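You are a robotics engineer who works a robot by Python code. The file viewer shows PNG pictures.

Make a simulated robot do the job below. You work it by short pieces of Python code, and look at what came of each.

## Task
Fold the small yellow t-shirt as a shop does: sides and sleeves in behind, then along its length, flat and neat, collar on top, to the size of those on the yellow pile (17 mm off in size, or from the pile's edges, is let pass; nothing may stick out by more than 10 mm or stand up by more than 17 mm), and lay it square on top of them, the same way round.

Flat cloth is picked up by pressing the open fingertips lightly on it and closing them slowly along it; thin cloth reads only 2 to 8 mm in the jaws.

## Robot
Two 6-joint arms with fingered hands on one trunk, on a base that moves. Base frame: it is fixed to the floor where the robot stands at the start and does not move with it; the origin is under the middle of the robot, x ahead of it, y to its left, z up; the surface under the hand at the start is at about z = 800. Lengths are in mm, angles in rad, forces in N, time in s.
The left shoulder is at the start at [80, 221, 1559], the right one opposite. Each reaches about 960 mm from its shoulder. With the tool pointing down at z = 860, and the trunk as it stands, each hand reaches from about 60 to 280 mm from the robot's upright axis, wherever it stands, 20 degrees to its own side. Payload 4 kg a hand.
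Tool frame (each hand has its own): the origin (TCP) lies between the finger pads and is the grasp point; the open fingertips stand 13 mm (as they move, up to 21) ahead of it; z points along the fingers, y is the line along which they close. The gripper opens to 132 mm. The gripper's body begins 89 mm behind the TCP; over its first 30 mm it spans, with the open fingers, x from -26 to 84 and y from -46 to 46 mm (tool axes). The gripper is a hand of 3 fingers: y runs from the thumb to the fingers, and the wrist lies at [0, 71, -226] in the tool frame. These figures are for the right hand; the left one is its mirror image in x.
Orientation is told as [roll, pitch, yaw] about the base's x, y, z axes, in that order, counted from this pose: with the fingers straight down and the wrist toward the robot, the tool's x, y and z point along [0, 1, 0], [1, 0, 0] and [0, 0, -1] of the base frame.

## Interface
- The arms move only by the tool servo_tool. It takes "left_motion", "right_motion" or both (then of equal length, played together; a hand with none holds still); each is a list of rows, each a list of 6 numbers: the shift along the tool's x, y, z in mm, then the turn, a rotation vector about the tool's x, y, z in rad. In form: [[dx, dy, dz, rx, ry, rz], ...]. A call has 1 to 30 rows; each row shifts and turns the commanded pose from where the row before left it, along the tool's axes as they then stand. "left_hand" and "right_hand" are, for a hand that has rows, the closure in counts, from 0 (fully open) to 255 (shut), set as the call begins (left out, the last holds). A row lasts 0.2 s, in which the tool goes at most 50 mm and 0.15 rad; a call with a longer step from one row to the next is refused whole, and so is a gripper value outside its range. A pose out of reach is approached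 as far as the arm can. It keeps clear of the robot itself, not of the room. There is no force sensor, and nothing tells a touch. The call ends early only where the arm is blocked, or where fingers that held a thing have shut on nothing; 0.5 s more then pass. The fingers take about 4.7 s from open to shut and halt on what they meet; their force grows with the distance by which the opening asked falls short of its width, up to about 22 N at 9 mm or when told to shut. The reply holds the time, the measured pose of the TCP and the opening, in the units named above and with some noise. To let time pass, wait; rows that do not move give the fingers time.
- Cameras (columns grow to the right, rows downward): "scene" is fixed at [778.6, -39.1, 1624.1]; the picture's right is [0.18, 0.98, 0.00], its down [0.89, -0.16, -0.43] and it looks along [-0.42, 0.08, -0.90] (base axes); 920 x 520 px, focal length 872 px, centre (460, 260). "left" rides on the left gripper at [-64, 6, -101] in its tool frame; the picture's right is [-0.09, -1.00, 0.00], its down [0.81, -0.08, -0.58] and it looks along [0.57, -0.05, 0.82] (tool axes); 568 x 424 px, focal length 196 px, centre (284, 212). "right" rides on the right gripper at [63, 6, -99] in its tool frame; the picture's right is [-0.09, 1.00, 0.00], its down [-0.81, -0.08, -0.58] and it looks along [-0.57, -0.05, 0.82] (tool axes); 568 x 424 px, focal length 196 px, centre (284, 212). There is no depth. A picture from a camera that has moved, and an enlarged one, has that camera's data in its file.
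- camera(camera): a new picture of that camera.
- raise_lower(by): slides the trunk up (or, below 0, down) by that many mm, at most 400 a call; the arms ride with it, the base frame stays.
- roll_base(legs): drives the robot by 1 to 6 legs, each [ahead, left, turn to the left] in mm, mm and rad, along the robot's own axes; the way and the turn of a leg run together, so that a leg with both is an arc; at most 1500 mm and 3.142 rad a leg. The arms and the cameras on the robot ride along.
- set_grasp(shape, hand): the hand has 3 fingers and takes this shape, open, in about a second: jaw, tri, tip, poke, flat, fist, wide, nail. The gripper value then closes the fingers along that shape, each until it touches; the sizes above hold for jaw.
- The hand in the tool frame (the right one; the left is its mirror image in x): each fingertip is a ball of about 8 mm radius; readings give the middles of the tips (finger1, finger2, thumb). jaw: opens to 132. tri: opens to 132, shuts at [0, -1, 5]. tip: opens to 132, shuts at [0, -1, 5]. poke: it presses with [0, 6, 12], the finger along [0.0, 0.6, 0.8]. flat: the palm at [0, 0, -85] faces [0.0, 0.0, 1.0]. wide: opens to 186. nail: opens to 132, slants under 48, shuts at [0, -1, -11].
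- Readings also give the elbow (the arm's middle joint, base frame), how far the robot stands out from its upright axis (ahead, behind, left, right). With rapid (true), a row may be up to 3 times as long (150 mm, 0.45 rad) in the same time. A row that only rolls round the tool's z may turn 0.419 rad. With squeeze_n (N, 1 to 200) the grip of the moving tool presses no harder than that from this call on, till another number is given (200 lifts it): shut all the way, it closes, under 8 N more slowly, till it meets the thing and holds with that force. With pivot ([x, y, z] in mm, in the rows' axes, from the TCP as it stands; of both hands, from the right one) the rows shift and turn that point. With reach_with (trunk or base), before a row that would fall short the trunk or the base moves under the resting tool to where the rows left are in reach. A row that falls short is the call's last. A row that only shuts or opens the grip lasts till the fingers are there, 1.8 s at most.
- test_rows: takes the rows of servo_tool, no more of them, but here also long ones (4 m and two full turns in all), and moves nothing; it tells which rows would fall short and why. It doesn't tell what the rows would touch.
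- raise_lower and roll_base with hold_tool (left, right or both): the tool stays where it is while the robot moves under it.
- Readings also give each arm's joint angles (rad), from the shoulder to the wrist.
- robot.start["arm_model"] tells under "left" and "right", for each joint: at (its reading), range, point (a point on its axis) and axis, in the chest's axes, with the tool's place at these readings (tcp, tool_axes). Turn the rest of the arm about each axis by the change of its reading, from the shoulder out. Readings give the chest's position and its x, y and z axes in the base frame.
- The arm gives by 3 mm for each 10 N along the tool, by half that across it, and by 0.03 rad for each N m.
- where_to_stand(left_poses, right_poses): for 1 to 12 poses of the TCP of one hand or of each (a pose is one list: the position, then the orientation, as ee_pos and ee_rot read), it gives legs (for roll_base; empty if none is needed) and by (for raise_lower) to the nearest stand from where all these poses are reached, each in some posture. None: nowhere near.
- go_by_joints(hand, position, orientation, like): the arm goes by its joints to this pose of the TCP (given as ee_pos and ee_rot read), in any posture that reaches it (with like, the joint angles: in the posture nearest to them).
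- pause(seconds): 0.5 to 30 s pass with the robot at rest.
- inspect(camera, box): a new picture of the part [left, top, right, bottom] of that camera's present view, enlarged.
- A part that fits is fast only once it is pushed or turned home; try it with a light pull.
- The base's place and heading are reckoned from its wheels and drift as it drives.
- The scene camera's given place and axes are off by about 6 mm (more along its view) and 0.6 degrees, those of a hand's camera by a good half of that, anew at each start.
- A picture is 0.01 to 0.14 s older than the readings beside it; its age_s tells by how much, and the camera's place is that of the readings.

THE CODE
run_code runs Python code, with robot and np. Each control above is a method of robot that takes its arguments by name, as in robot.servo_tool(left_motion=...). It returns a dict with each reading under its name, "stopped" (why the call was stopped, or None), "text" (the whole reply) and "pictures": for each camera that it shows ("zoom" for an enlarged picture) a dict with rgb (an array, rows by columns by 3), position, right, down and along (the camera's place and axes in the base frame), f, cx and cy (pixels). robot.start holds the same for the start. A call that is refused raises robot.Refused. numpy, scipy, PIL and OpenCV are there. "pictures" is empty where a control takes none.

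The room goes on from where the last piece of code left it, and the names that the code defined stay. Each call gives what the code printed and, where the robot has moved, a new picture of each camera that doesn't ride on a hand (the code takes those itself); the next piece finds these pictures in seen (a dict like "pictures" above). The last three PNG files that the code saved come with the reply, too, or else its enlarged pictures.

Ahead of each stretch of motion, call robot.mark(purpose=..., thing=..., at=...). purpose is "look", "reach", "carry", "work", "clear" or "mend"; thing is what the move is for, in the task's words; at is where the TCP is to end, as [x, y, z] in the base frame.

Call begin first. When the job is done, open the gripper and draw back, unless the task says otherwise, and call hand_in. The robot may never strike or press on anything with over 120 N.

Request:
begin()

```text
The code runs in /workdir/runs/start0.
time: 0.0
left_ee_pos: [600.3, 221.6, 942.5]
left_ee_rot: [-0.003, 0.0, 0.004]
left_width: 132.0
left_shape: jaw
left_fingertips: [[-11.8, 73.8, 5.2], [12.3, 73.8, 5.3], [0.3, -75.1, 4.4]]
left_joint angles: [0.003, 0.675, 0.0, 0.653, 0.003, -2.023, 0.0]
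left_elbow: [344.0, 222.0, 1290.0]
right_ee_pos: [600.3, -220.8, 942.4]
right_ee_rot: [0.0, 0.002, 0.0]
right_width: 132.0
right_shape: jaw
right_fingertips: [[12.2, 74.7, 4.8], [-12.4, 74.0, 5.5], [0.0, -75.4, 3.9]]
right_joint angles: [0.0, 0.677, 0.0, 0.648, 0.0, -2.021, 0.0]
right_elbow: [345.0, -221.0, 1290.0]
trunk travel left (down, up): [-811.0, 29.0]
robot x, y, heading: [-3.2, 1.5, 0.001]
stands out: [730.0, 290.0, 290.0, 290.0]
chest position: [5.6, 0.0, 1558.6]
chest axes: [[1.0, 0.0, -0.0036], [0.0, 1.0, 0.0], [0.0036, 0.0, 1.0]]
at 0 s; pictures: scene
```

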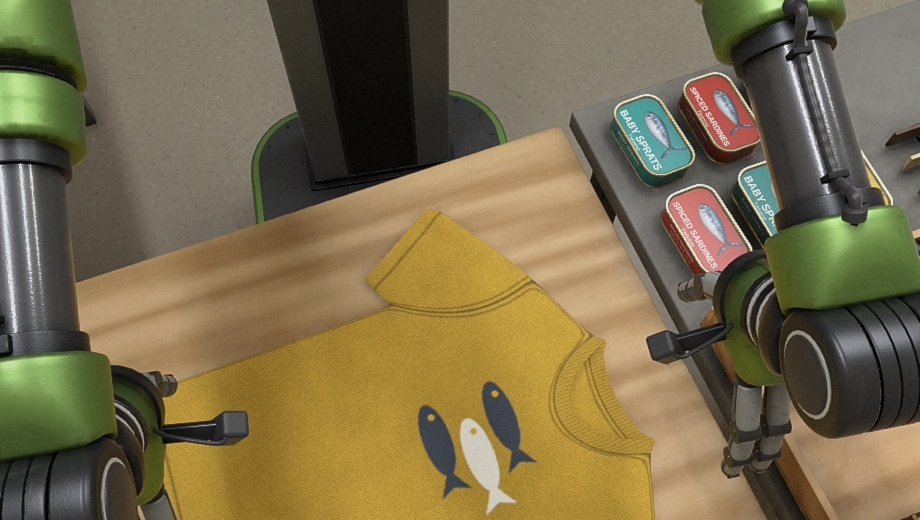

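```python
from PIL import Image
import json
print({k:(v if k not in('pictures','text') else None) for k,v in robot.start.items()})
pics={}
for c in ['left','right','scene']:
    r=robot.camera(camera=c)
    p=r['pictures'][c]; pics[c]=p
    print(c,{k:v for k,v in p.items() if k!='rgb'})
    im=Image.fromarray(p['rgb']); 
    im=im.resize((im.width*2,im.height*2),Image.LANCZOS); im.save(f'{c}0.png')
```

```text
{'stopped': None, 'text': None, 'time': 0.0, 'left_ee_pos': [600.3, 221.6, 942.5], 'left_ee_rot': [-0.003, 0.0, 0.004], 'left_width': 132.0, 'left_shape': 'jaw', 'left_fingertips': [[-11.8, 73.8, 5.2], [12.3, 73.8, 5.3], [0.3, -75.1, 4.4]], 'left_joint angles': [0.003, 0.675, 0.0, 0.653, 0.003, -2.023, 0.0], 'left_elbow': [344.0, 222.0, 1290.0], 'right_ee_pos': [600.3, -220.8, 942.4], 'right_ee_rot': [0.0, 0.002, 0.0], 'right_width': 132.0, 'right_shape': 'jaw', 'right_fingertips': [[12.2, 74.7, 4.8], [-12.4, 74.0, 5.5], [0.0, -75.4, 3.9]], 'right_joint angles': [0.0, 0.677, 0.0, 0.648, 0.0, -2.021, 0.0], 'right_elbow': [345.0, -221.0, 1290.0], 'trunk travel left (down, up)': [-811.0, 29.0], 'robot x, y, heading': [-3.2, 1.5, 0.001], 'stands out': [730.0, 290.0, 290.0, 290.0], 'chest position': [5.6, 0.0, 1558.6], 'chest axes': [[1.0, 0.0, -0.0036], [0.0, 1.0, 0.0], [0.0036, 0.0, 1.0]], 'pictures': None, 'arm_model': {'left': {'at': [0.00314, 0.67492, 0.0, 0.6531, 0.00332, -2.02266, -0.00035], 'range': [[-1.8675, 1.8675], [-1.15192, 2.16421], [0.0, 0.0], [0.03491, 2.56563], [-2.86234, 2.86234], [-2.00713, 2.00713], [-3.00197, 3.00197]], 'point': [[74.1, 220.9, 104.0], [74.4, 220.9, 0.4], [145.0, 221.1, -87.2], [339.3, 221.7, -267.7], [436.6, 222.0, -330.5], [662.6, 222.7, -385.6], [618.0, 222.4, -439.6]], 'axis': [[-0.0036, 0.0, 1.0], [0.0032, -1.0, 0.0], [0.0, 0.0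, 0.0], [0.0032, -1.0, 0.0], [-0.9715, -0.0031, 0.2369], [0.004, -1.0, 0.0033], [0.6373, 0.0051, 0.7706]], 'slides': [False, False, False, False, False, False, False], 'tcp': [593.5, 221.7, -611.7], 'tool_axes': [[-0.0037, 1.0, -0.0036], [1.0, 0.0037, 0.0071], [0.0071, -0.0036, -1.0]]}, 'right': {'at': [0.0, 0.67771, 0.0, 0.64752, 0.0, -2.02109, 0.00017], 'range': [[-1.8675, 1.8675], [-1.15192, 2.16421], [0.0, 0.0], [0.03491, 2.56563], [-2.86234, 2.86234], [-2.00713, 2.00713], [-3.00197, 3.00197]], 'point': [[74.1, -220.8, 104.0], [74.4, -220.8, 0.4], [145.3, -220.8, -87.0], [340.0, -220.8, -267.0], [437.2, -220.8, -330.1], [663.0, -220.8, -385.8], [618.3, -220.8, -439.7]], 'axis': [[0.0036, 0.0, -1.0], [0.0, -1.0, 0.0], [0.0, 0.0, 0.0], [0.0, -1.0, 0.0], [0.9708, 0.0, -0.2398], [0.0, -1.0, 0.0], [-0.6384, 0.0, -0.7697]], 'slides': [False, False, False, False, False, False, False], 'tcp': [593.6, -220.8, -611.8], 'tool_axes': [[0.0, 1.0, 0.0], [1.0, 0.0, 0.0057], [0.0057, 0.0, -1.0]]}}}
left {'position': array([ 606.2,  157.7, 1043.4]), 'right': array([-9.955e-01, -9.430e-02,  3.000e-04]), 'down': array([-0.0771,  0.8166,  0.572 ]), 'along': array([-0.0541,  0.5696, -0.8202]), 'f': 196.1, 'cx': 284.0, 'cy': 212.0, 'age_s': 0.039}
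right {'position': array([ 606.4, -158.8, 1040.4]), 'right': array([ 0.9955, -0.0945, -0.001 ]), 'down': array([-0.0767, -0.8143,  0.5753]), 'along': array([-0.0552, -0.5726, -0.8179]), 'f': 196.1, 'cx': 284.0, 'cy': 212.0, 'age_s': 0.053}
scene {'position': array([ 778.6,  -39.1, 1624.1]), 'right': array([0.1825, 0.9832, 0.    ]), 'down': array([ 0.888 , -0.1649, -0.4293]), 'along': array([-0.4221,  0.0784, -0.9032]), 'f': 871.6, 'cx': 460.0, 'cy': 260.0, 'age_s': 0.033}
at 0 s; pictures: left0.png, right0.png, scene0.png
```

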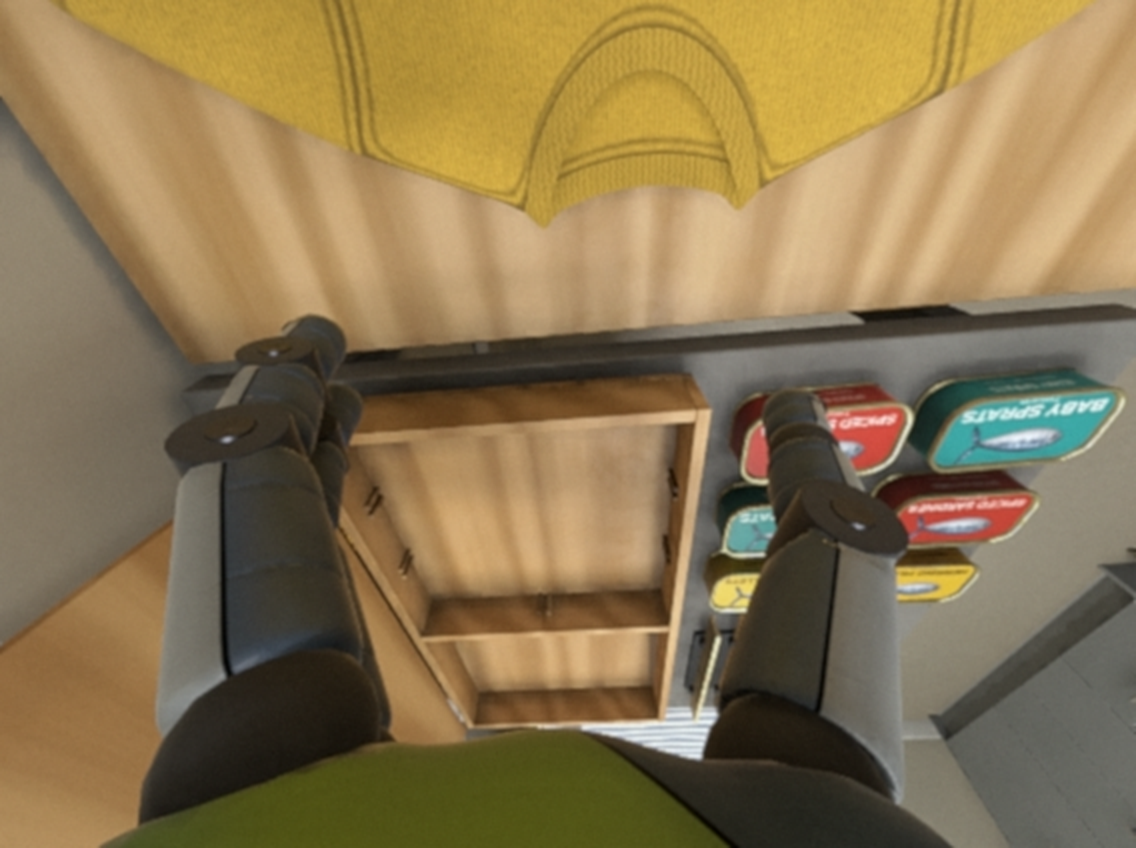

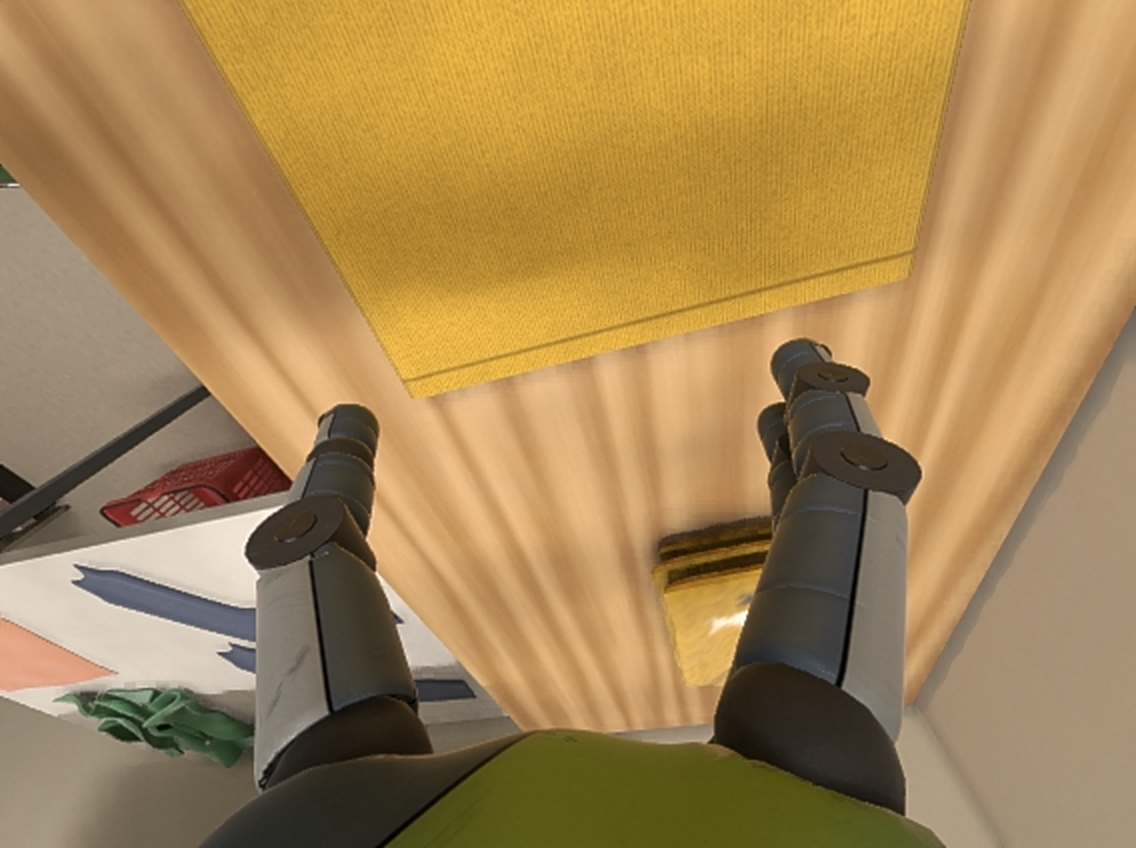

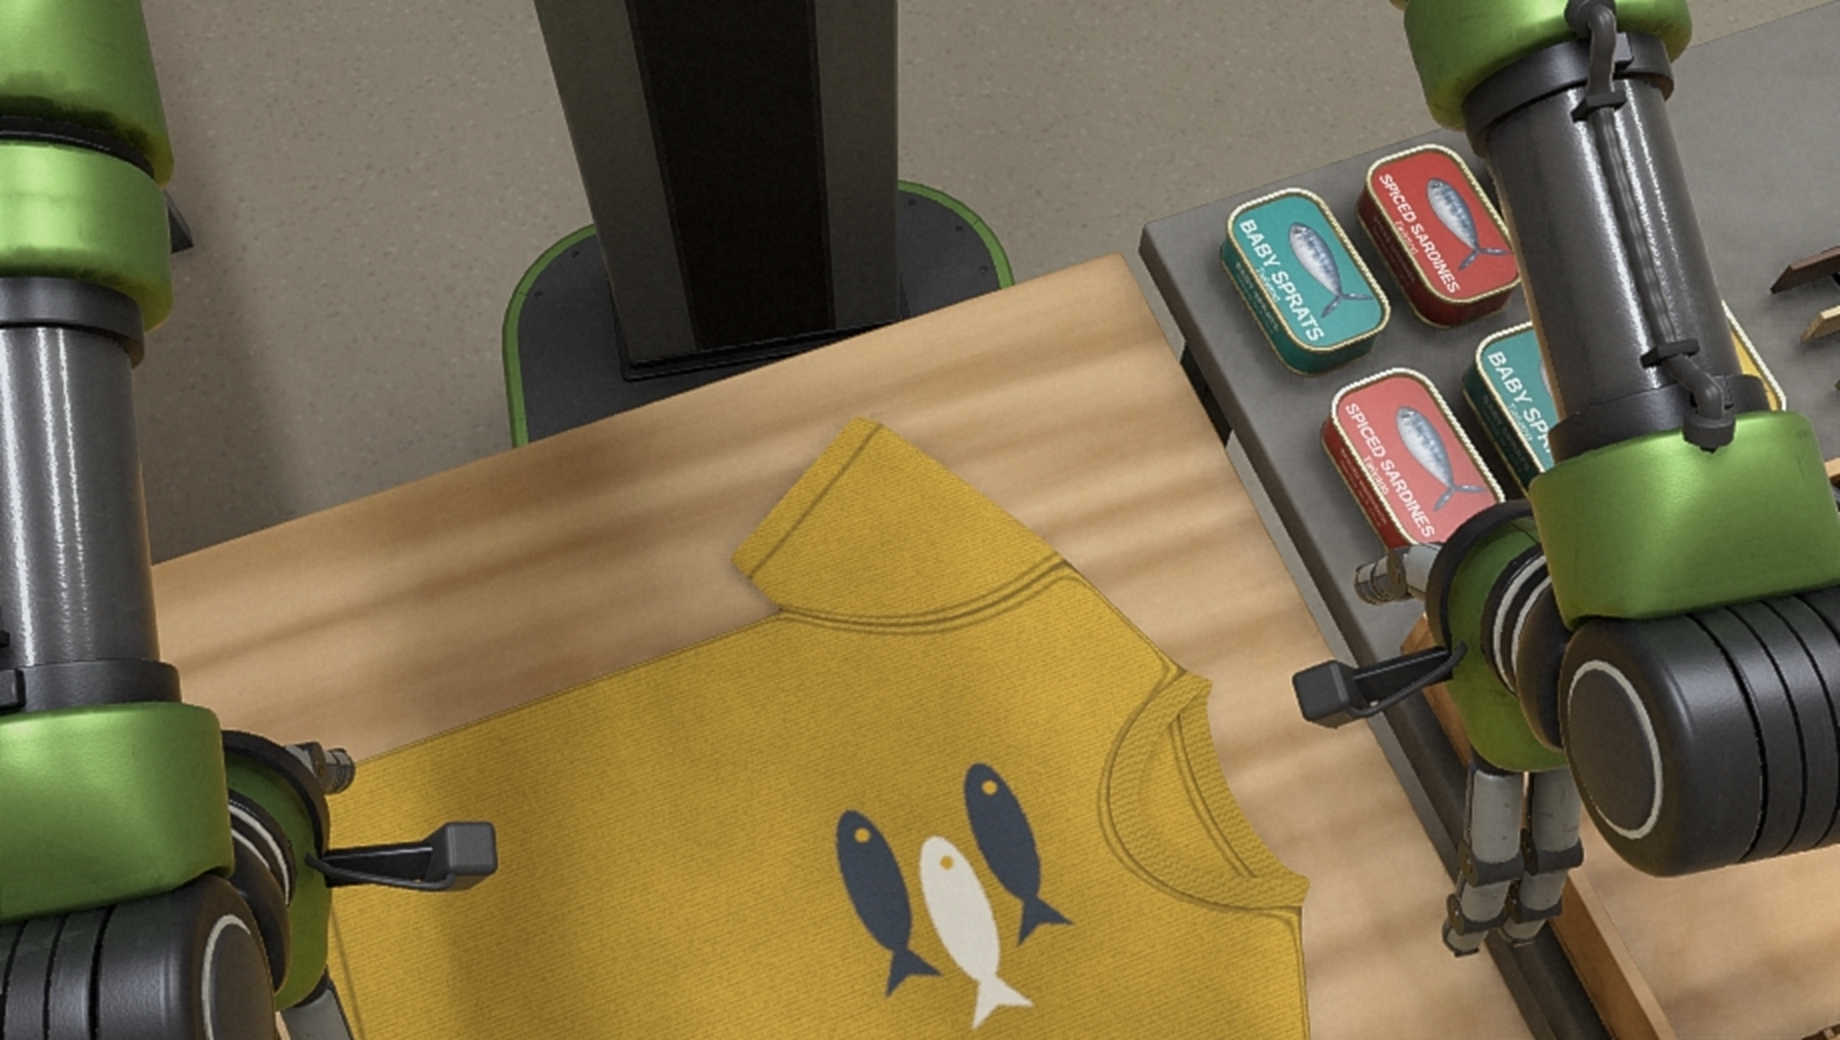

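```python
import cv2
def ray(p,u,v):
    d=np.array(p['along'])+np.array(p['right'])*(u-p['cx'])/p['f']+np.array(p['down'])*(v-p['cy'])/p['f']
    return d/np.linalg.norm(d)
def hit(p,u,v,z=800):
    d=ray(p,u,v); o=np.array(p['position'],float)
    return o+d*(z-o[2])/d[2]
def proj(p,P):
    d=np.array(P,float)-np.array(p['position'])
    zz=d@np.array(p['along'])
    return np.stack([p['cx']+p['f']*(d@np.array(p['right']))/zz,p['cy']+p['f']*(d@np.array(p['down']))/zz],-1),zz
def ortho(p,x0,x1,y0,y1,z=800,s=1.0,grid=50):
    # up = +x, left = +y
    xs=np.arange(x1,x0,-1/s); ys=np.arange(y1,y0,-1/s)
    X,Y=np.meshgrid(xs,ys,indexing='ij')
    uv,zz=proj(p,np.stack([X,Y,np.full_like(X,z)],-1))
    uv[zz<=1]=-100
    im=cv2.remap(p['rgb'],uv[...,0].astype(np.float32),uv[...,1].astype(np.float32),cv2.INTER_CUBIC)
    if grid:
        ov=im.copy()
        for x in range(int(np.ceil(x0/grid)*grid),int(x1),grid):
            r=int(round((x1-x)*s)); cv2.line(ov,(0,r),(im.shape[1],r),(0,255,255),1)
        for y in range(int(np.ceil(y0/grid)*grid),int(y1),grid):
            c=int(round((y1-y)*s)); cv2.line(ov,(c,0),(c,im.shape[0]),(0,255,255),1)
        im=cv2.addWeighted(im,0.7,ov,0.3,0)
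        for x in range(int(np.ceil(x0/grid)*grid),int(x1),grid):
            r=int(round((x1-x)*s)); cv2.putText(im,str(x),(2,r-2),0,0.4,(255,255,255),1)
        for y in range(int(np.ceil(y0/grid)*grid),int(y1),grid):
            c=int(round((y1-y)*s)); cv2.putText(im,str(y),(c+2,12),0,0.4,(255,255,255),1)
    return im
def save(im,n): Image.fromarray(im).save(n)
for c in pics: save(ortho(pics[c],200,1050,-1000,400,s=1),f'o_{c}.png')
```

```text
at 0 s; pictures: o_left.png, o_right.png, o_scene.png
```

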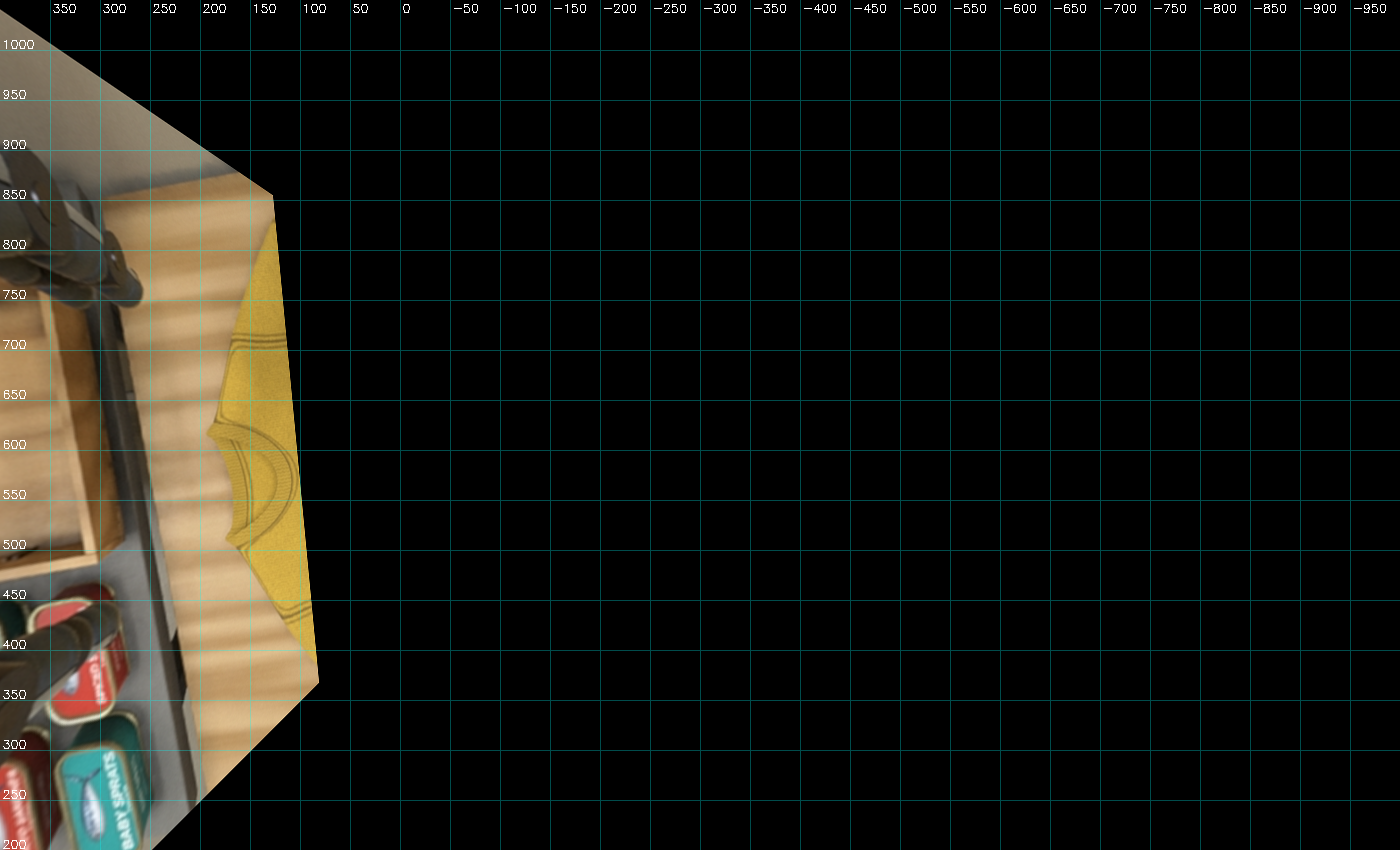

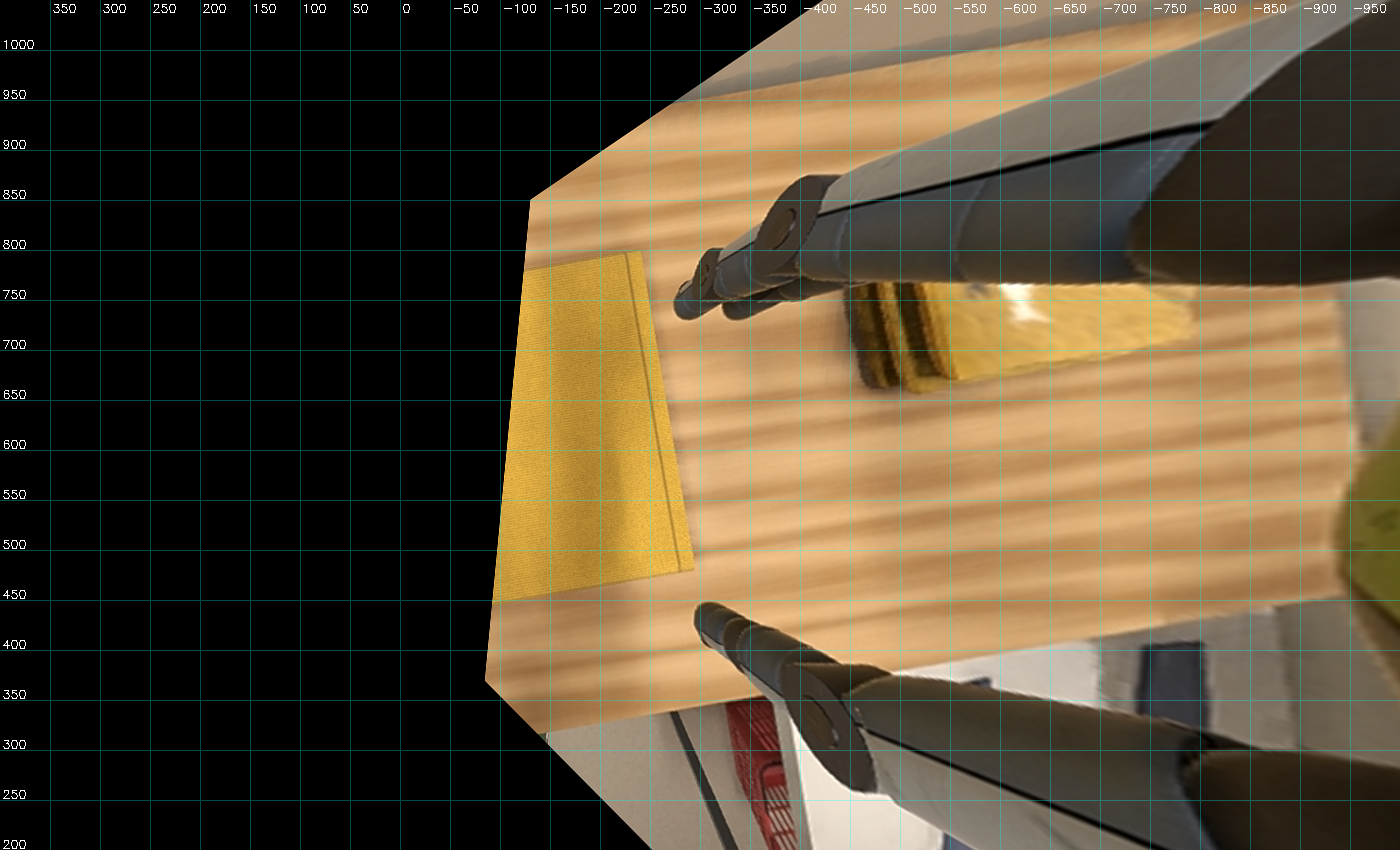

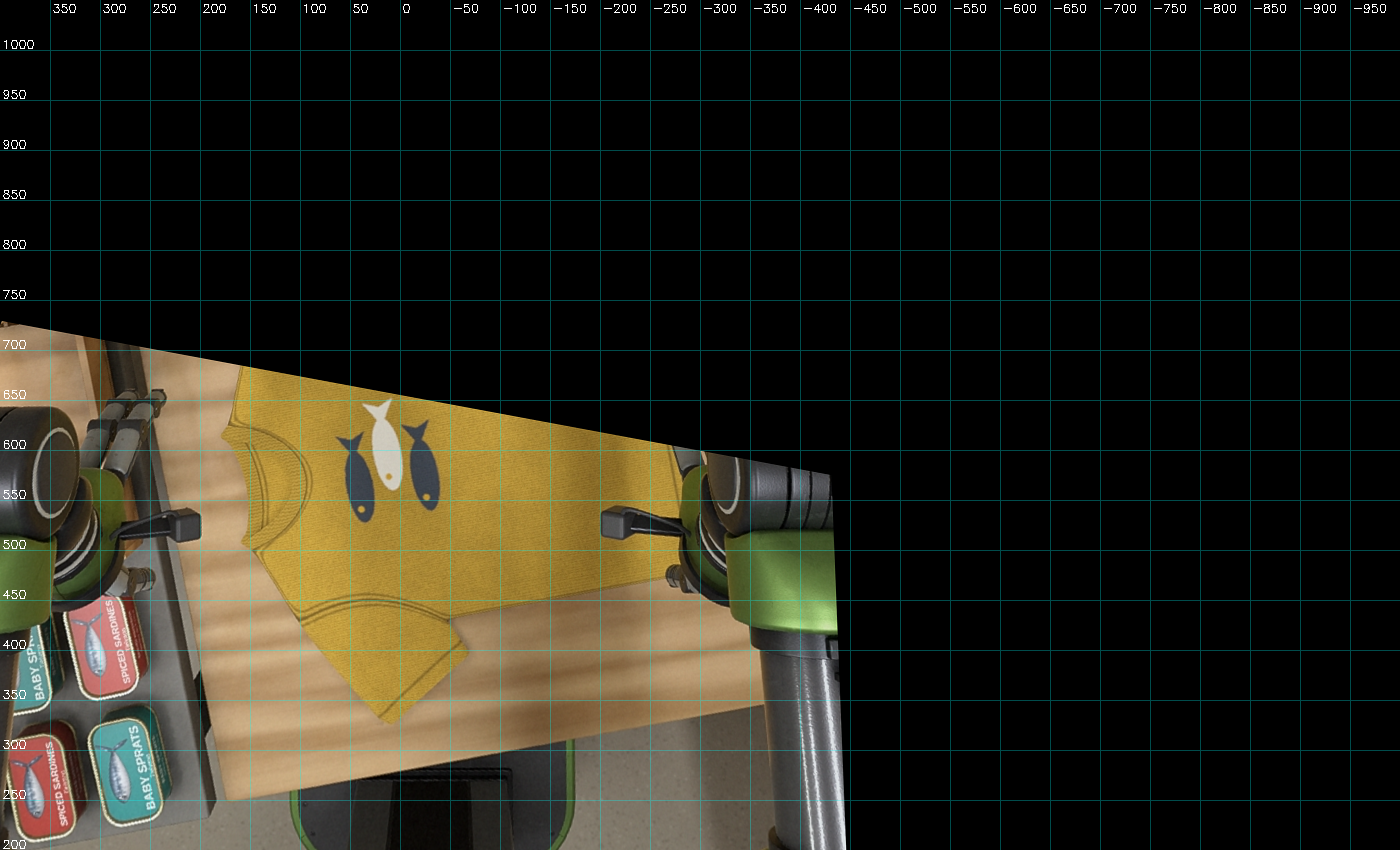

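```python
import time
r=robot.inspect(camera='right',box=[310,245,410,355]); z1=r['pictures']['zoom']; print(z1['rgb'].shape,{k:v for k,v in z1.items() if k!='rgb'})
save(z1['rgb'],'z1.png')
r=robot.inspect(camera='scene',box=[520,310,700,500]); z2=r['pictures']['zoom']; save(z2['rgb'],'z2.png')
r=robot.inspect(camera='scene',box=[340,190,520,350]); z3=r['pictures']['zoom']; save(z3['rgb'],'z3.png')
print(r['text'])
```

```text
(424, 568, 3) {'position': array([ 606.4, -158.8, 1040.4]), 'right': array([ 0.9955, -0.0945, -0.001 ]), 'down': array([-0.0767, -0.8143,  0.5753]), 'along': array([-0.0552, -0.5726, -0.8179]), 'f': 756.0, 'cx': -8.9, 'cy': -127.2, 'age_s': 0.053}
3.25 times; it has an f, cx and cy of its own
at 0 s; pictures: z1.png, z2.png, z3.png
```

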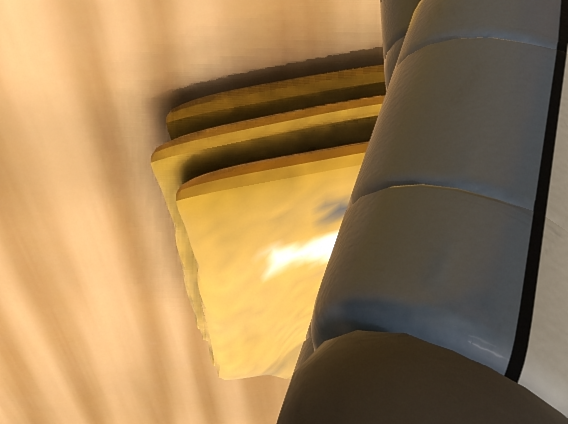

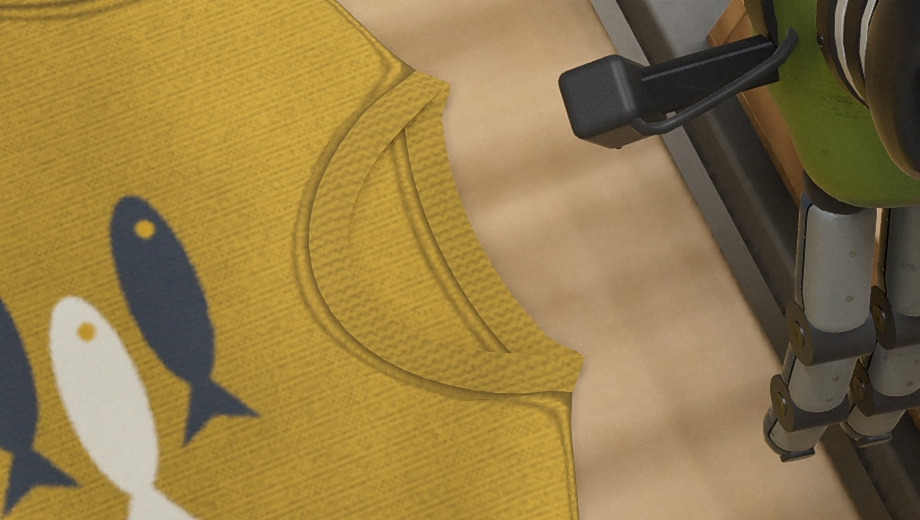

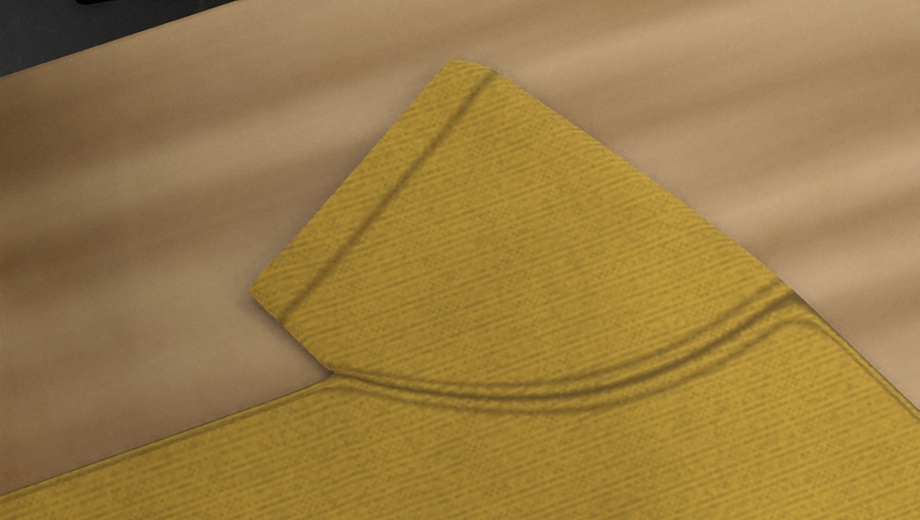

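```python
from scipy.spatial.transform import Rotation as Rot, Slerp
from scipy.optimize import least_squares
AM=robot.start['arm_model']
R0=np.array([[0,1,0],[1,0,0],[0,0,-1]],float).T
def rpy2R(r): return Rot.from_euler('xyz',r).as_matrix()@R0
def R2rpy(R): return Rot.from_matrix(R@R0.T).as_euler('xyz')
def rotv(a,t):
    a=np.asarray(a,float); K=np.array([[0,-a[2],a[1]],[a[2],0,-a[0]],[-a[1],a[0],0]])
    return np.eye(3)+np.sin(t)*K+(1-np.cos(t))*K@K
IDX=[0,1,3,4,5,6]
MD={}
for h in AM:
    m=AM[h]; ax=np.array(m['axis'])[IDX]; ax/=np.linalg.norm(ax,axis=1)[:,None]
    U,_,Vt=np.linalg.svd(np.array(m['tool_axes']).T)
    MD[h]=dict(at=np.array(m['at'])[IDX],rng=np.array(m['range'])[IDX],pt=np.array(m['point'])[IDX],ax=ax,tcp=np.array(m['tcp']),R=U@Vt)
def fk(h,q,full=False):
    m=MD[h]; R=np.eye(3); t=np.zeros(3); pts=[];axs=[]
    for i in range(6):
        pts.append(R@m['pt'][i]+t); axs.append(R@m['ax'][i])
        Ri=rotv(m['ax'][i],q[i]-m['at'][i]); ti=m['pt'][i]-Ri@m['pt'][i]
        t=R@ti+t; R=R@Ri
    p=R@m['tcp']+t; Rt=R@m['R']
    return (p,Rt,np.array(pts),np.array(axs)) if full else (p,Rt)
def chest(x=-3.2,y=1.5,th=0.0,z=1558.6):
    Rz=rotv([0,0,1],th)
    return np.array([x,y,z])+Rz@np.array([8.8,-1.5,0]), Rz@rotv([0,1,0],0.0036).T
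def ik(h,p,R,ch,q0,it=60,lim=True):
    c,Rc=ch; pl=Rc.T@(np.array(p,float)-c); Rl=Rc.T@R
    q=np.array(q0,float); m=MD[h]
    for k in range(it):
        pp,RR,pts,axs=fk(h,q,True)
        e=np.r_[(pl-pp)/300,Rot.from_matrix(Rl@RR.T).as_rotvec()]
        if np.linalg.norm(e)<1e-4: break
        J=np.r_[np.cross(axs,pp-pts).T/300,axs.T]
        dq=J.T@np.linalg.solve(J@J.T+1e-4*np.eye(6),e)
        n=np.abs(dq).max()
        if n>0.3: dq*=0.3/n
        q=q+dq
        if lim: q=np.clip(q,m['rng'][:,0]-0.02,m['rng'][:,1]+0.02)
    return q,np.linalg.norm(e)
def margin(h,q):
    r=MD[h]['rng']; return np.minimum(q-r[:,0],r[:,1]-q)
ch0=(np.array(robot.start['chest position']),np.array(robot.start['chest axes']).T)
for h in MD:
    p,R=fk(h,MD[h]['at']); print(ch0[0]+ch0[1]@p,R2rpy(ch0[1]@R), ch0[0]+np.array(robot.start['chest axes'])@p)
np.set_printoptions(precision=2,suppress=True,linewidth=160)
s=pics['scene']
for z in (200,250,300,350): print(z,hit(s,312,190,z),hit(s,450,162,z))
print(hit(s,252,170,200),hit(s,505,140,200))
print(robot.where_to_stand(right_poses=[[700,-480,1020,0,0,0]]))
print(robot.test_rows(right_motion=[[0,0,-100,0,0,0],[0,0,200,0,0,0]]))
```

```text
[596.89788 221.7     944.7634 ] [-0.00359973 -0.00349317  0.00371267] [601.30212 221.7     949.0366 ]
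[ 596.99752 -220.8      944.66304] [ 0.         -0.00209995  0.        ] [ 601.40248 -220.8      948.93696]
200 [ -81.06 -162.55  200.  ] [-94.32 103.59 200.  ]
250 [ -50.88 -158.22  250.  ] [-63.67  98.58 250.  ]
300 [ -20.7  -153.88  300.  ] [-33.02  93.57 300.  ]
350 [   9.49 -149.55  350.  ] [ -2.37  88.56 350.  ]
[-145.54 -269.92  200.  ] [-123.91  217.12  200.  ]
{'stopped': None, 'text': 'legs: None\nby: None', 'legs': None, 'by': None, 'pictures': {}}
{'stopped': None, 'text': 'right hand would fall short: row 1, 2 (row 1: joint 5 at its end (1 is at the shoulder); short by 99.0 mm and 0.0 rad; the last pose is in reach with the trunk moved by -100.0 mm; with reach_with the robot looks for a place from which the rows are in reach)\nright fingertips at the last pose, as now bent (base frame): [[672.0, -209.0, 839.0], [672.0, -233.0, 839.0], [523.0, -221.0, 840.0]]', 'right hand would fall short': 'row 1, 2 (row 1: joint 5 at its end (1 is at the shoulder); short by 99.0 mm and 0.0 rad; the last pose is in reach with the trunk moved by -100.0 mm; with reach_with the robot looks for a place from which the rows are in reach)', 'right fingertips at the last pose, as now bent (base frame)': [[672.0, -209.0, 839.0], [672.0, -233.0, 839.0], [523.0, -221.0, 840.0]], 'pictures': {}}
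at 0 s; pictures: scene
```

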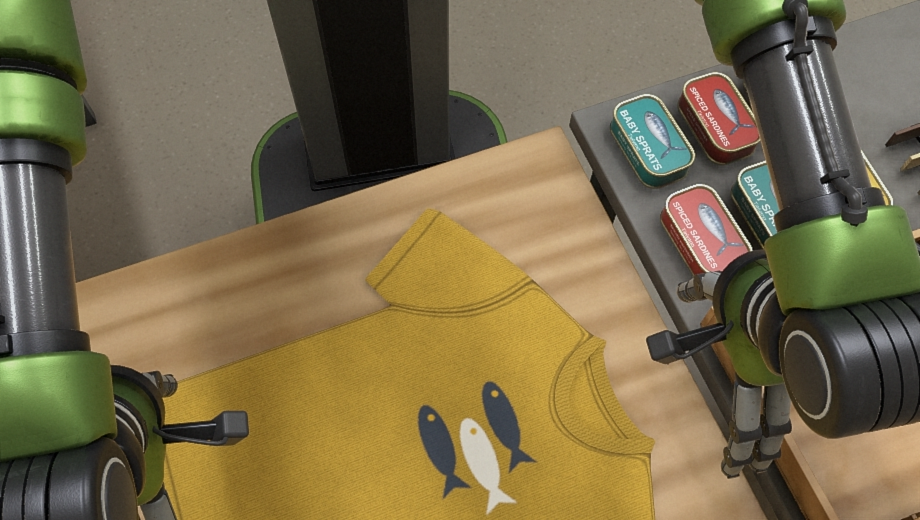

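```python
def chest(x=-3.2,y=1.5,th=0.0,z=1558.6):
    Rz=rotv([0,0,1],th)
    return np.array([x,y,z-3.5])+Rz@np.array([10,-1.5,0]), Rz
rng=np.random.default_rng(0)
def ik_all(h,p,R,ch):
    sols=[]
    for j5 in (0,1.5,-1.5,2.7,-2.7):
        for j6 in (-1.2,1.2):
            for j7 in (-2,0,2):
                q0=np.array([0,0.5,1.0,j5,j6,j7])
                q,e=ik(h,p,R,ch,q0,it=40)
                if e<1e-3 and not any(np.abs(q-s).max()<0.05 for s in sols): sols.append(q)
        if sols and j5==0: break
    return sols
t0=time.time()
for zc in (1558,1400,1300):
  print('trunk',zc)
  for yaw in (0,45,90,135,170,-170,-135,-90,-45):
    row=[]
    for x in (350,450,550,650,750,850):
        q0=np.array([0,0.5,1.0,0,-1.2,0]); best=None
        for j7 in (-2,0,2):
            q0[5]=j7
            q,e=ik('right',[x,-221,810],rpy2R([0,0,np.radians(yaw)]),chest(z=zc),q0,it=30)
            if e<1e-3: best=q;break
        row.append('  -  ' if best is None else f"{margin('right',best).min():5.2f}")
    print(f'{yaw:5d}',*row)
print(time.time()-t0)
```

```text
trunk 1558
    0  0.06  0.14   -     -     -     -  
   45  0.18  0.25   -     -     -     -  
   90  0.52  0.57  0.62   -     -     -  
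  135  0.82  1.07  0.94   -     -     -  
  170  0.30  0.24  0.24  0.26   -     -  
 -170  0.30  0.24  0.24  0.26   -     -  
 -135  0.82  1.07  0.94   -     -     -  
  -90  0.52  0.57  0.62   -     -     -  
  -45  0.18  0.25   -     -     -     -  
trunk 1400
    0   -     -     -     -     -     -  
   45   -     -     -    0.22   -     -  
   90  0.16  0.20  0.27  0.42   -     -  
  135  0.47  0.68  0.73  0.84  0.35   -  
  170  0.15  0.11  0.10  0.11  0.16   -  
 -170  0.15  0.11  0.10  0.11  0.16   -  
 -135  0.47  0.68  0.73  0.84  0.35   -  
  -90  0.16  0.20  0.27  0.42   -     -  
  -45   -     -     -    0.22   -     -  
trunk 1300
    0   -     -     -     -     -     -  
   45   -     -     -     -     -     -  
   90   -   -0.02  0.06  0.19   -     -  
  135  0.21  0.44  0.49  0.59  0.79   -  
  170  0.09  0.06  0.05  0.06  0.08   -  
 -170  0.09  0.06  0.05  0.06  0.08   -  
 -135  0.21  0.44  0.49  0.59  0.79   -  
  -90   -   -0.02  0.06  0.19   -     -  
  -45   -     -     -     -     -     -  
2.7049179077148438
at 0 s; pictures: none, as the robot has not moved
```

```python
def zoom(c,box,n,sc=2):
    r=robot.inspect(camera=c,box=[int(b) for b in box]); z=r['pictures']['zoom']
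    im=Image.fromarray(z['rgb']); im.resize((int(im.width*sc),int(im.height*sc)),Image.LANCZOS).save(n); return z
a=zoom('left',[250,0,400,120],'z1.png')
b=zoom('right',[180,150,275,220],'z2.png')
c=zoom('right',[400,90,495,160],'z3.png')
```

```text
at 0 s; pictures: z1.png, z2.png, z3.png
```

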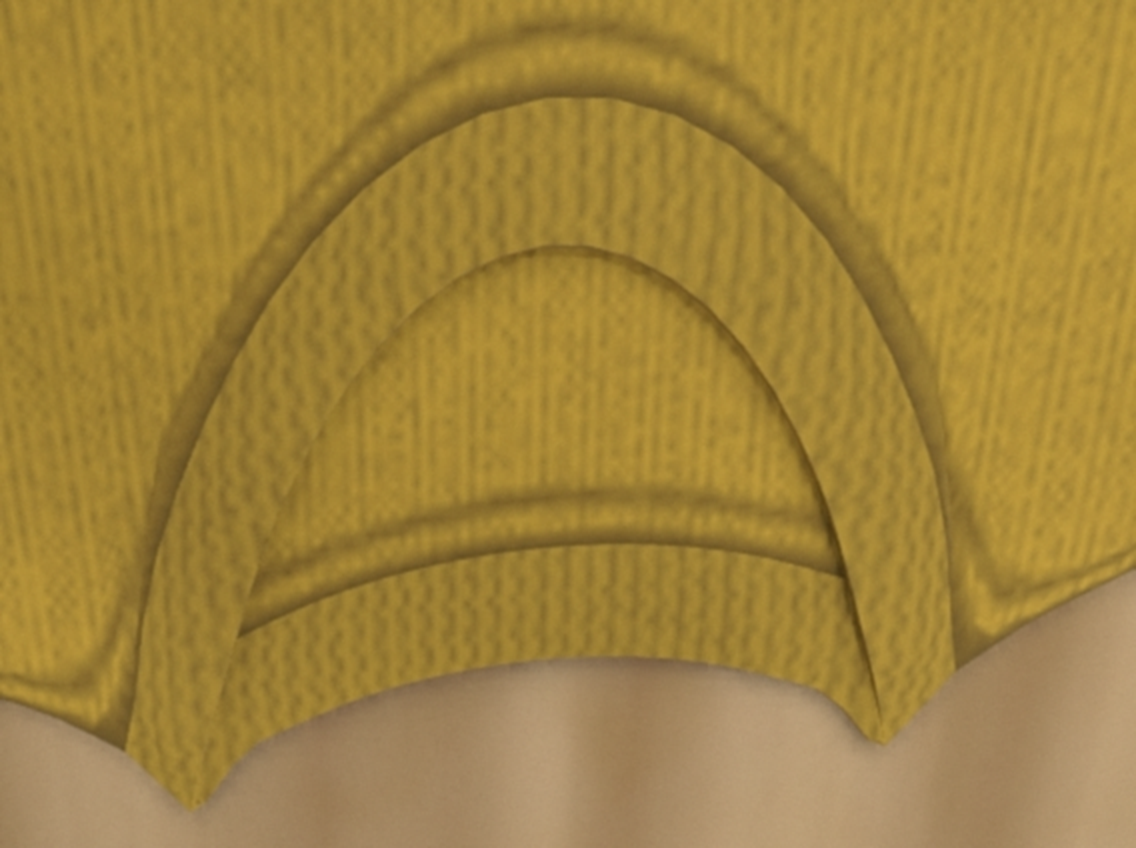

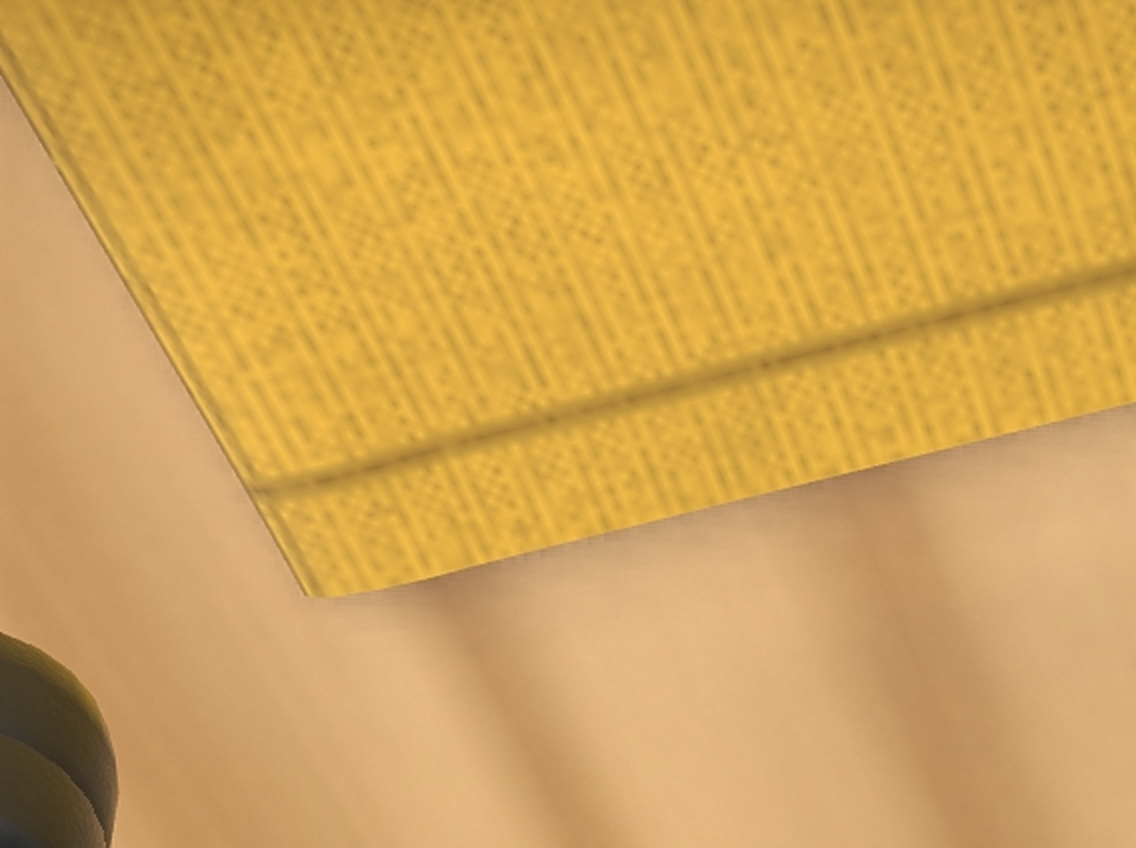

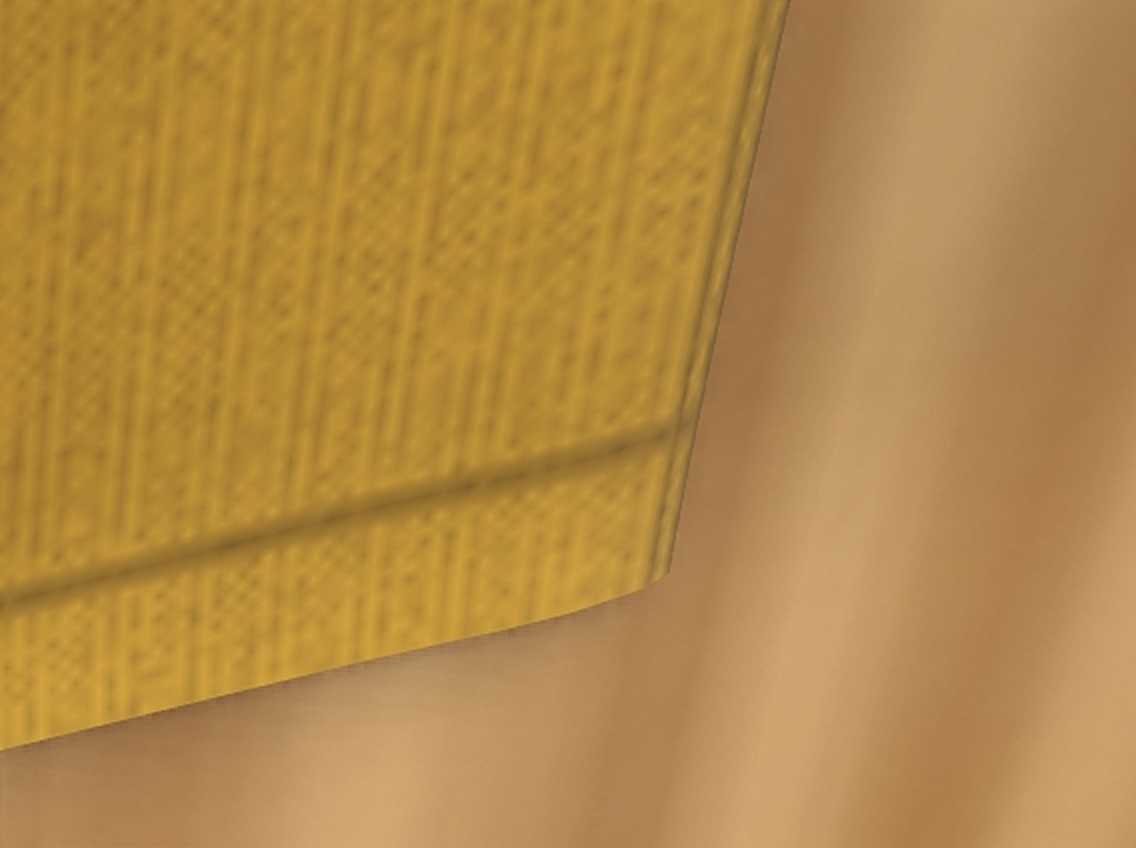

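```python
L_,R_,S_=pics['left'],pics['right'],pics['scene']
# landmarks
print('collar tips L cam',hit(a,193/2,810/2,803),hit(a,882/2,744/2,803))
print('collar tips scene',hit(S_,1308/2,885/2,803),hit(S_,1212/2,680/2,803))
print('hem corners R cam',hit(b,305/2,597/2,802),hit(c,669/2,574/2,802))
print('side R cam near',hit(R_,180/2,0,802),'far',hit(R_,970/2,0,802))
print('scene side',hit(S_,356/2,762/2,802),hit(S_,780/2,612/2,802))
print('scene sleeve',hit(S_,866/2,417/2,802),hit(S_,731/2,556/2,802),'shoulder',hit(S_,1062/2,556/2,802),hit(S_,1187/2,671/2,802))
print('left shoulder',hit(L_,360/2,155/2,802),hit(L_,945/2,92/2,802),hit(L_,525/2,208/2,802),hit(L_,762/2,185/2,802))
print('table corner scene',hit(S_,1119/2,252/2),hit(S_,152/2,565/2))
print('table L',hit(L_,190/2,361/2),hit(L_,1130/2,287/2),hit(L_,5/2,104/2))
print('table R',hit(R_,2/2,163/2),hit(R_,290/2,478/2),hit(R_,515/2,725/2),hit(R_,1134/2,305/2),hit(R_,915/2,707/2))
# triangulate collar tips for height
def tri(obs):
    A=np.zeros((3,3));B=np.zeros(3)
    for p,u,v in obs:
        d=ray(p,u,v);M=np.eye(3)-np.outer(d,d);A+=M;B+=M@np.array(p['position'])
    P=np.linalg.solve(A,B)
    return P,[float(np.linalg.norm(np.cross(ray(p,u,v),P-p['position']))) for p,u,v in obs]
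print(tri([(a,193/2,810/2),(S_,1308/2,885/2)]),tri([(a,882/2,744/2),(S_,1212/2,680/2)]))
```

```text
collar tips L cam [616.08 194.69 803.  ] [511.46 175.58 803.  ]
collar tips scene [616.92 178.11 803.  ] [508.54 159.47 803.  ]
hem corners R cam [ 481.17 -293.53  802.  ] [ 801.02 -238.39  802.  ]
side R cam near [447.82 -92.32 802.  ] far [ 779.81 -123.91  802.  ]
scene side [ 473.03 -263.32  802.  ] [432.4  -47.33 802.  ]
scene sleeve [328.87  14.92 802.  ] [396.83 -67.59 802.  ] shoulder [428.07 100.69 802.  ] [501.28 148.6  802.  ]
left shoulder [711.05 169.55 802.  ] [431.13 118.4  802.  ] [626.93 185.39 802.  ] [503.01 162.93 802.  ]
table corner scene [249.23 173.51 800.  ] [ 346.32 -362.71  800.  ]
table L [851.03 298.91 800.  ] [259.17 193.32 800.  ] [878.06 165.02 800.  ]
table R [ 317.59 -137.62  800.  ] [ 355.12 -360.03  800.  ] [ 447.56 -915.81  800.  ] [ 946.17 -270.52  800.  ] [1065.1  -899.53  800.  ]
(array([614.17, 192.36, 774.82]), [7.251057096191604, 7.2510570961915635]) (array([477.72, 181.7 , 713.64]), [1.4495104944744652, 1.449510494474542])
at 0 s; pictures: none, as the robot has not moved
```

```python
D=np.radians
def ori(yaw,tdir=0,tilt=0):
    """yaw in deg; fingers tilted by tilt deg toward base heading tdir"""
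    R=rotv([0,0,1],D(yaw))@R0
    ax=np.array([np.sin(D(tdir)),-np.cos(D(tdir)),0])
    return rotv(ax,D(tilt))@R
def meas(r,h): return np.array(r[h+'_ee_pos'],float),rpy2R(r[h+'_ee_rot'])
cmd={h:meas(robot.start,h) for h in ('left','right')}
last=robot.start
def rows_of(start,poses):
    p,R=start; rows=[]
    for p2,R2 in poses:
        rows.append([float(v) for v in np.r_[R.T@(p2-p),Rot.from_matrix(R.T@R2).as_rotvec()]]); p,R=p2,R2
    return rows
def ease(n,k=0.25):
    t=np.linspace(0,1,2001); v=np.clip(np.minimum(t,1-t)/k,0,1)*0.85+0.15; s=np.cumsum(v); s=(s-s[0])/(s[-1]-s[0])
    return np.interp(np.arange(1,n+1)/n,t,s)
def line(a,b,n,s=None):
    s=ease(n) if s is None else s
    rv=Rot.from_matrix(b[1]@a[1].T).as_rotvec()
    return [(a[0]+(np.array(b[0],float)-a[0])*t,Rot.from_rotvec(rv*t).as_matrix()@a[1]) for t in s]
def qnow(h): return np.array(last[h+'_joint angles'])[IDX]
def chnow():
    c=np.array(last['chest position'],float); th=last['robot x, y, heading'][2]
    return c+np.array([1.5*np.cos(th),1.5*np.sin(th),-3.5]),rotv([0,0,1],th)
def sim(h,poses,ch=None,q=None,verbose=False):
    ch=ch or chnow(); q=qnow(h) if q is None else q; worst=9;big=0;bad=[]
    for i,(p,R) in enumerate(poses):
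        q2,e=ik(h,p,R,ch,q); big=max(big,np.abs(q2-q).max()); q=q2; worst=min(worst,margin(h,q).min())
        if e>2e-3: bad.append(i)
        if verbose: print(i,p.round(),q,round(e,4))
    return q,dict(margin=round(worst,2),step=round(big,2),bad=bad)
def show(r):
    for h in ('left','right'):
        p,R=meas(r,h); print(h,'pos',p,'err',p-cmd[h][0],'rot err',Rot.from_matrix(R@cmd[h][1].T).as_rotvec().round(3).tolist(),'w',r[h+'_width'],'q',np.array(r[h+'_joint angles'])[IDX])
    print('t',r['time'],'stopped',r['stopped'],'chest',r['chest position'],'base',r['robot x, y, heading'])
def go(left=None,right=None,lh=None,rh=None,quiet=False,**kw):
    global last
    a={}
    if left is not None:
        a['left_motion']=rows_of(cmd['left'],left)
        if lh is not None: a['left_hand']=int(lh)
    if right is not None:
        a['right_motion']=rows_of(cmd['right'],right)
        if rh is not None: a['right_hand']=int(rh)
    r=robot.servo_tool(**a,**kw); last=r
    if left is not None: cmd['left']=left[-1]
    if right is not None: cmd['right']=right[-1]
    if not quiet: show(r)
    if r['stopped'] or 'short' in r['text']: print('!!',r['text'])
    return r
def test(left=None,right=None):
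    a={}
    if left is not None: a['left_motion']=rows_of(cmd['left'],left)
    if right is not None: a['right_motion']=rows_of(cmd['right'],right)
    for k in a: m=np.array(a[k]); print(k,'max step',np.linalg.norm(m[:,:3],axis=1).max().round(1),np.linalg.norm(m[:,3:],axis=1).max().round(3))
    print(robot.test_rows(**a)['text'])
def snap(c,n=None,sc=2):
    p=robot.camera(camera=c)['pictures'][c]
    if n: im=Image.fromarray(p['rgb']); im.resize((int(im.width*sc),int(im.height*sc)),Image.LANCZOS).save(n)
    return p
n=28; s=ease(n,0.15)
PR=[(cmd['right'][0]+(np.array([690,-450,1050])-cmd['right'][0])*t,ori(-160*t,-65,25*t)) for t in s]
PL=[(cmd['left'][0]+(np.array([655,140,1050])-cmd['left'][0])*t,ori(-170*t)) for t in s]
print(sim('right',PR),sim('left',PL))
test(PL,PR)
p,R=PR[-1]; cam=p+R@np.array([63,6,-99]); print(cam)
fake=dict(position=cam,right=R@np.array([-0.09,1,0]),down=R@np.array([-.81,-.08,-.58]),along=R@np.array([-.57,-.05,.82]),f=196,cx=284,cy=212)
print(proj(fake,[[650,-470,845],[690,-700,845],[830,-440,845],[870,-670,845],[481,-293,800],[801,-238,800]])[0])
```

```text
(array([ 0.32,  0.41,  1.34,  0.21, -0.94,  2.26]), {'margin': np.float64(-0.02), 'step': np.float64(0.1), 'bad': []}) (array([-0.18,  0.37,  1.47, -0.24, -1.19, -2.77]), {'margin': np.float64(-0.02), 'step': np.float64(0.12), 'bad': [3, 4]})
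left_motion max step 6.0 0.121
right_motion max step 11.0 0.116
every row is in reach
left fingertips at the last pose, as now bent (base frame): [[578.0, 139.0, 1047.0], [582.0, 116.0, 1047.0], [727.0, 153.0, 1048.0]]
right fingertips at the last pose, as now bent (base frame): [[623.0, -488.0, 1049.0], [616.0, -468.0, 1039.0], [759.0, -426.0, 1051.0]]
[ 685.76 -468.05 1166.03]
[[320.82 179.36]
 [344.14   9.35]
 [209.68 167.59]
 [215.13   1.51]
 [373.31 288.93]
 [213.25 268.39]]
at 0 s; pictures: scene
```

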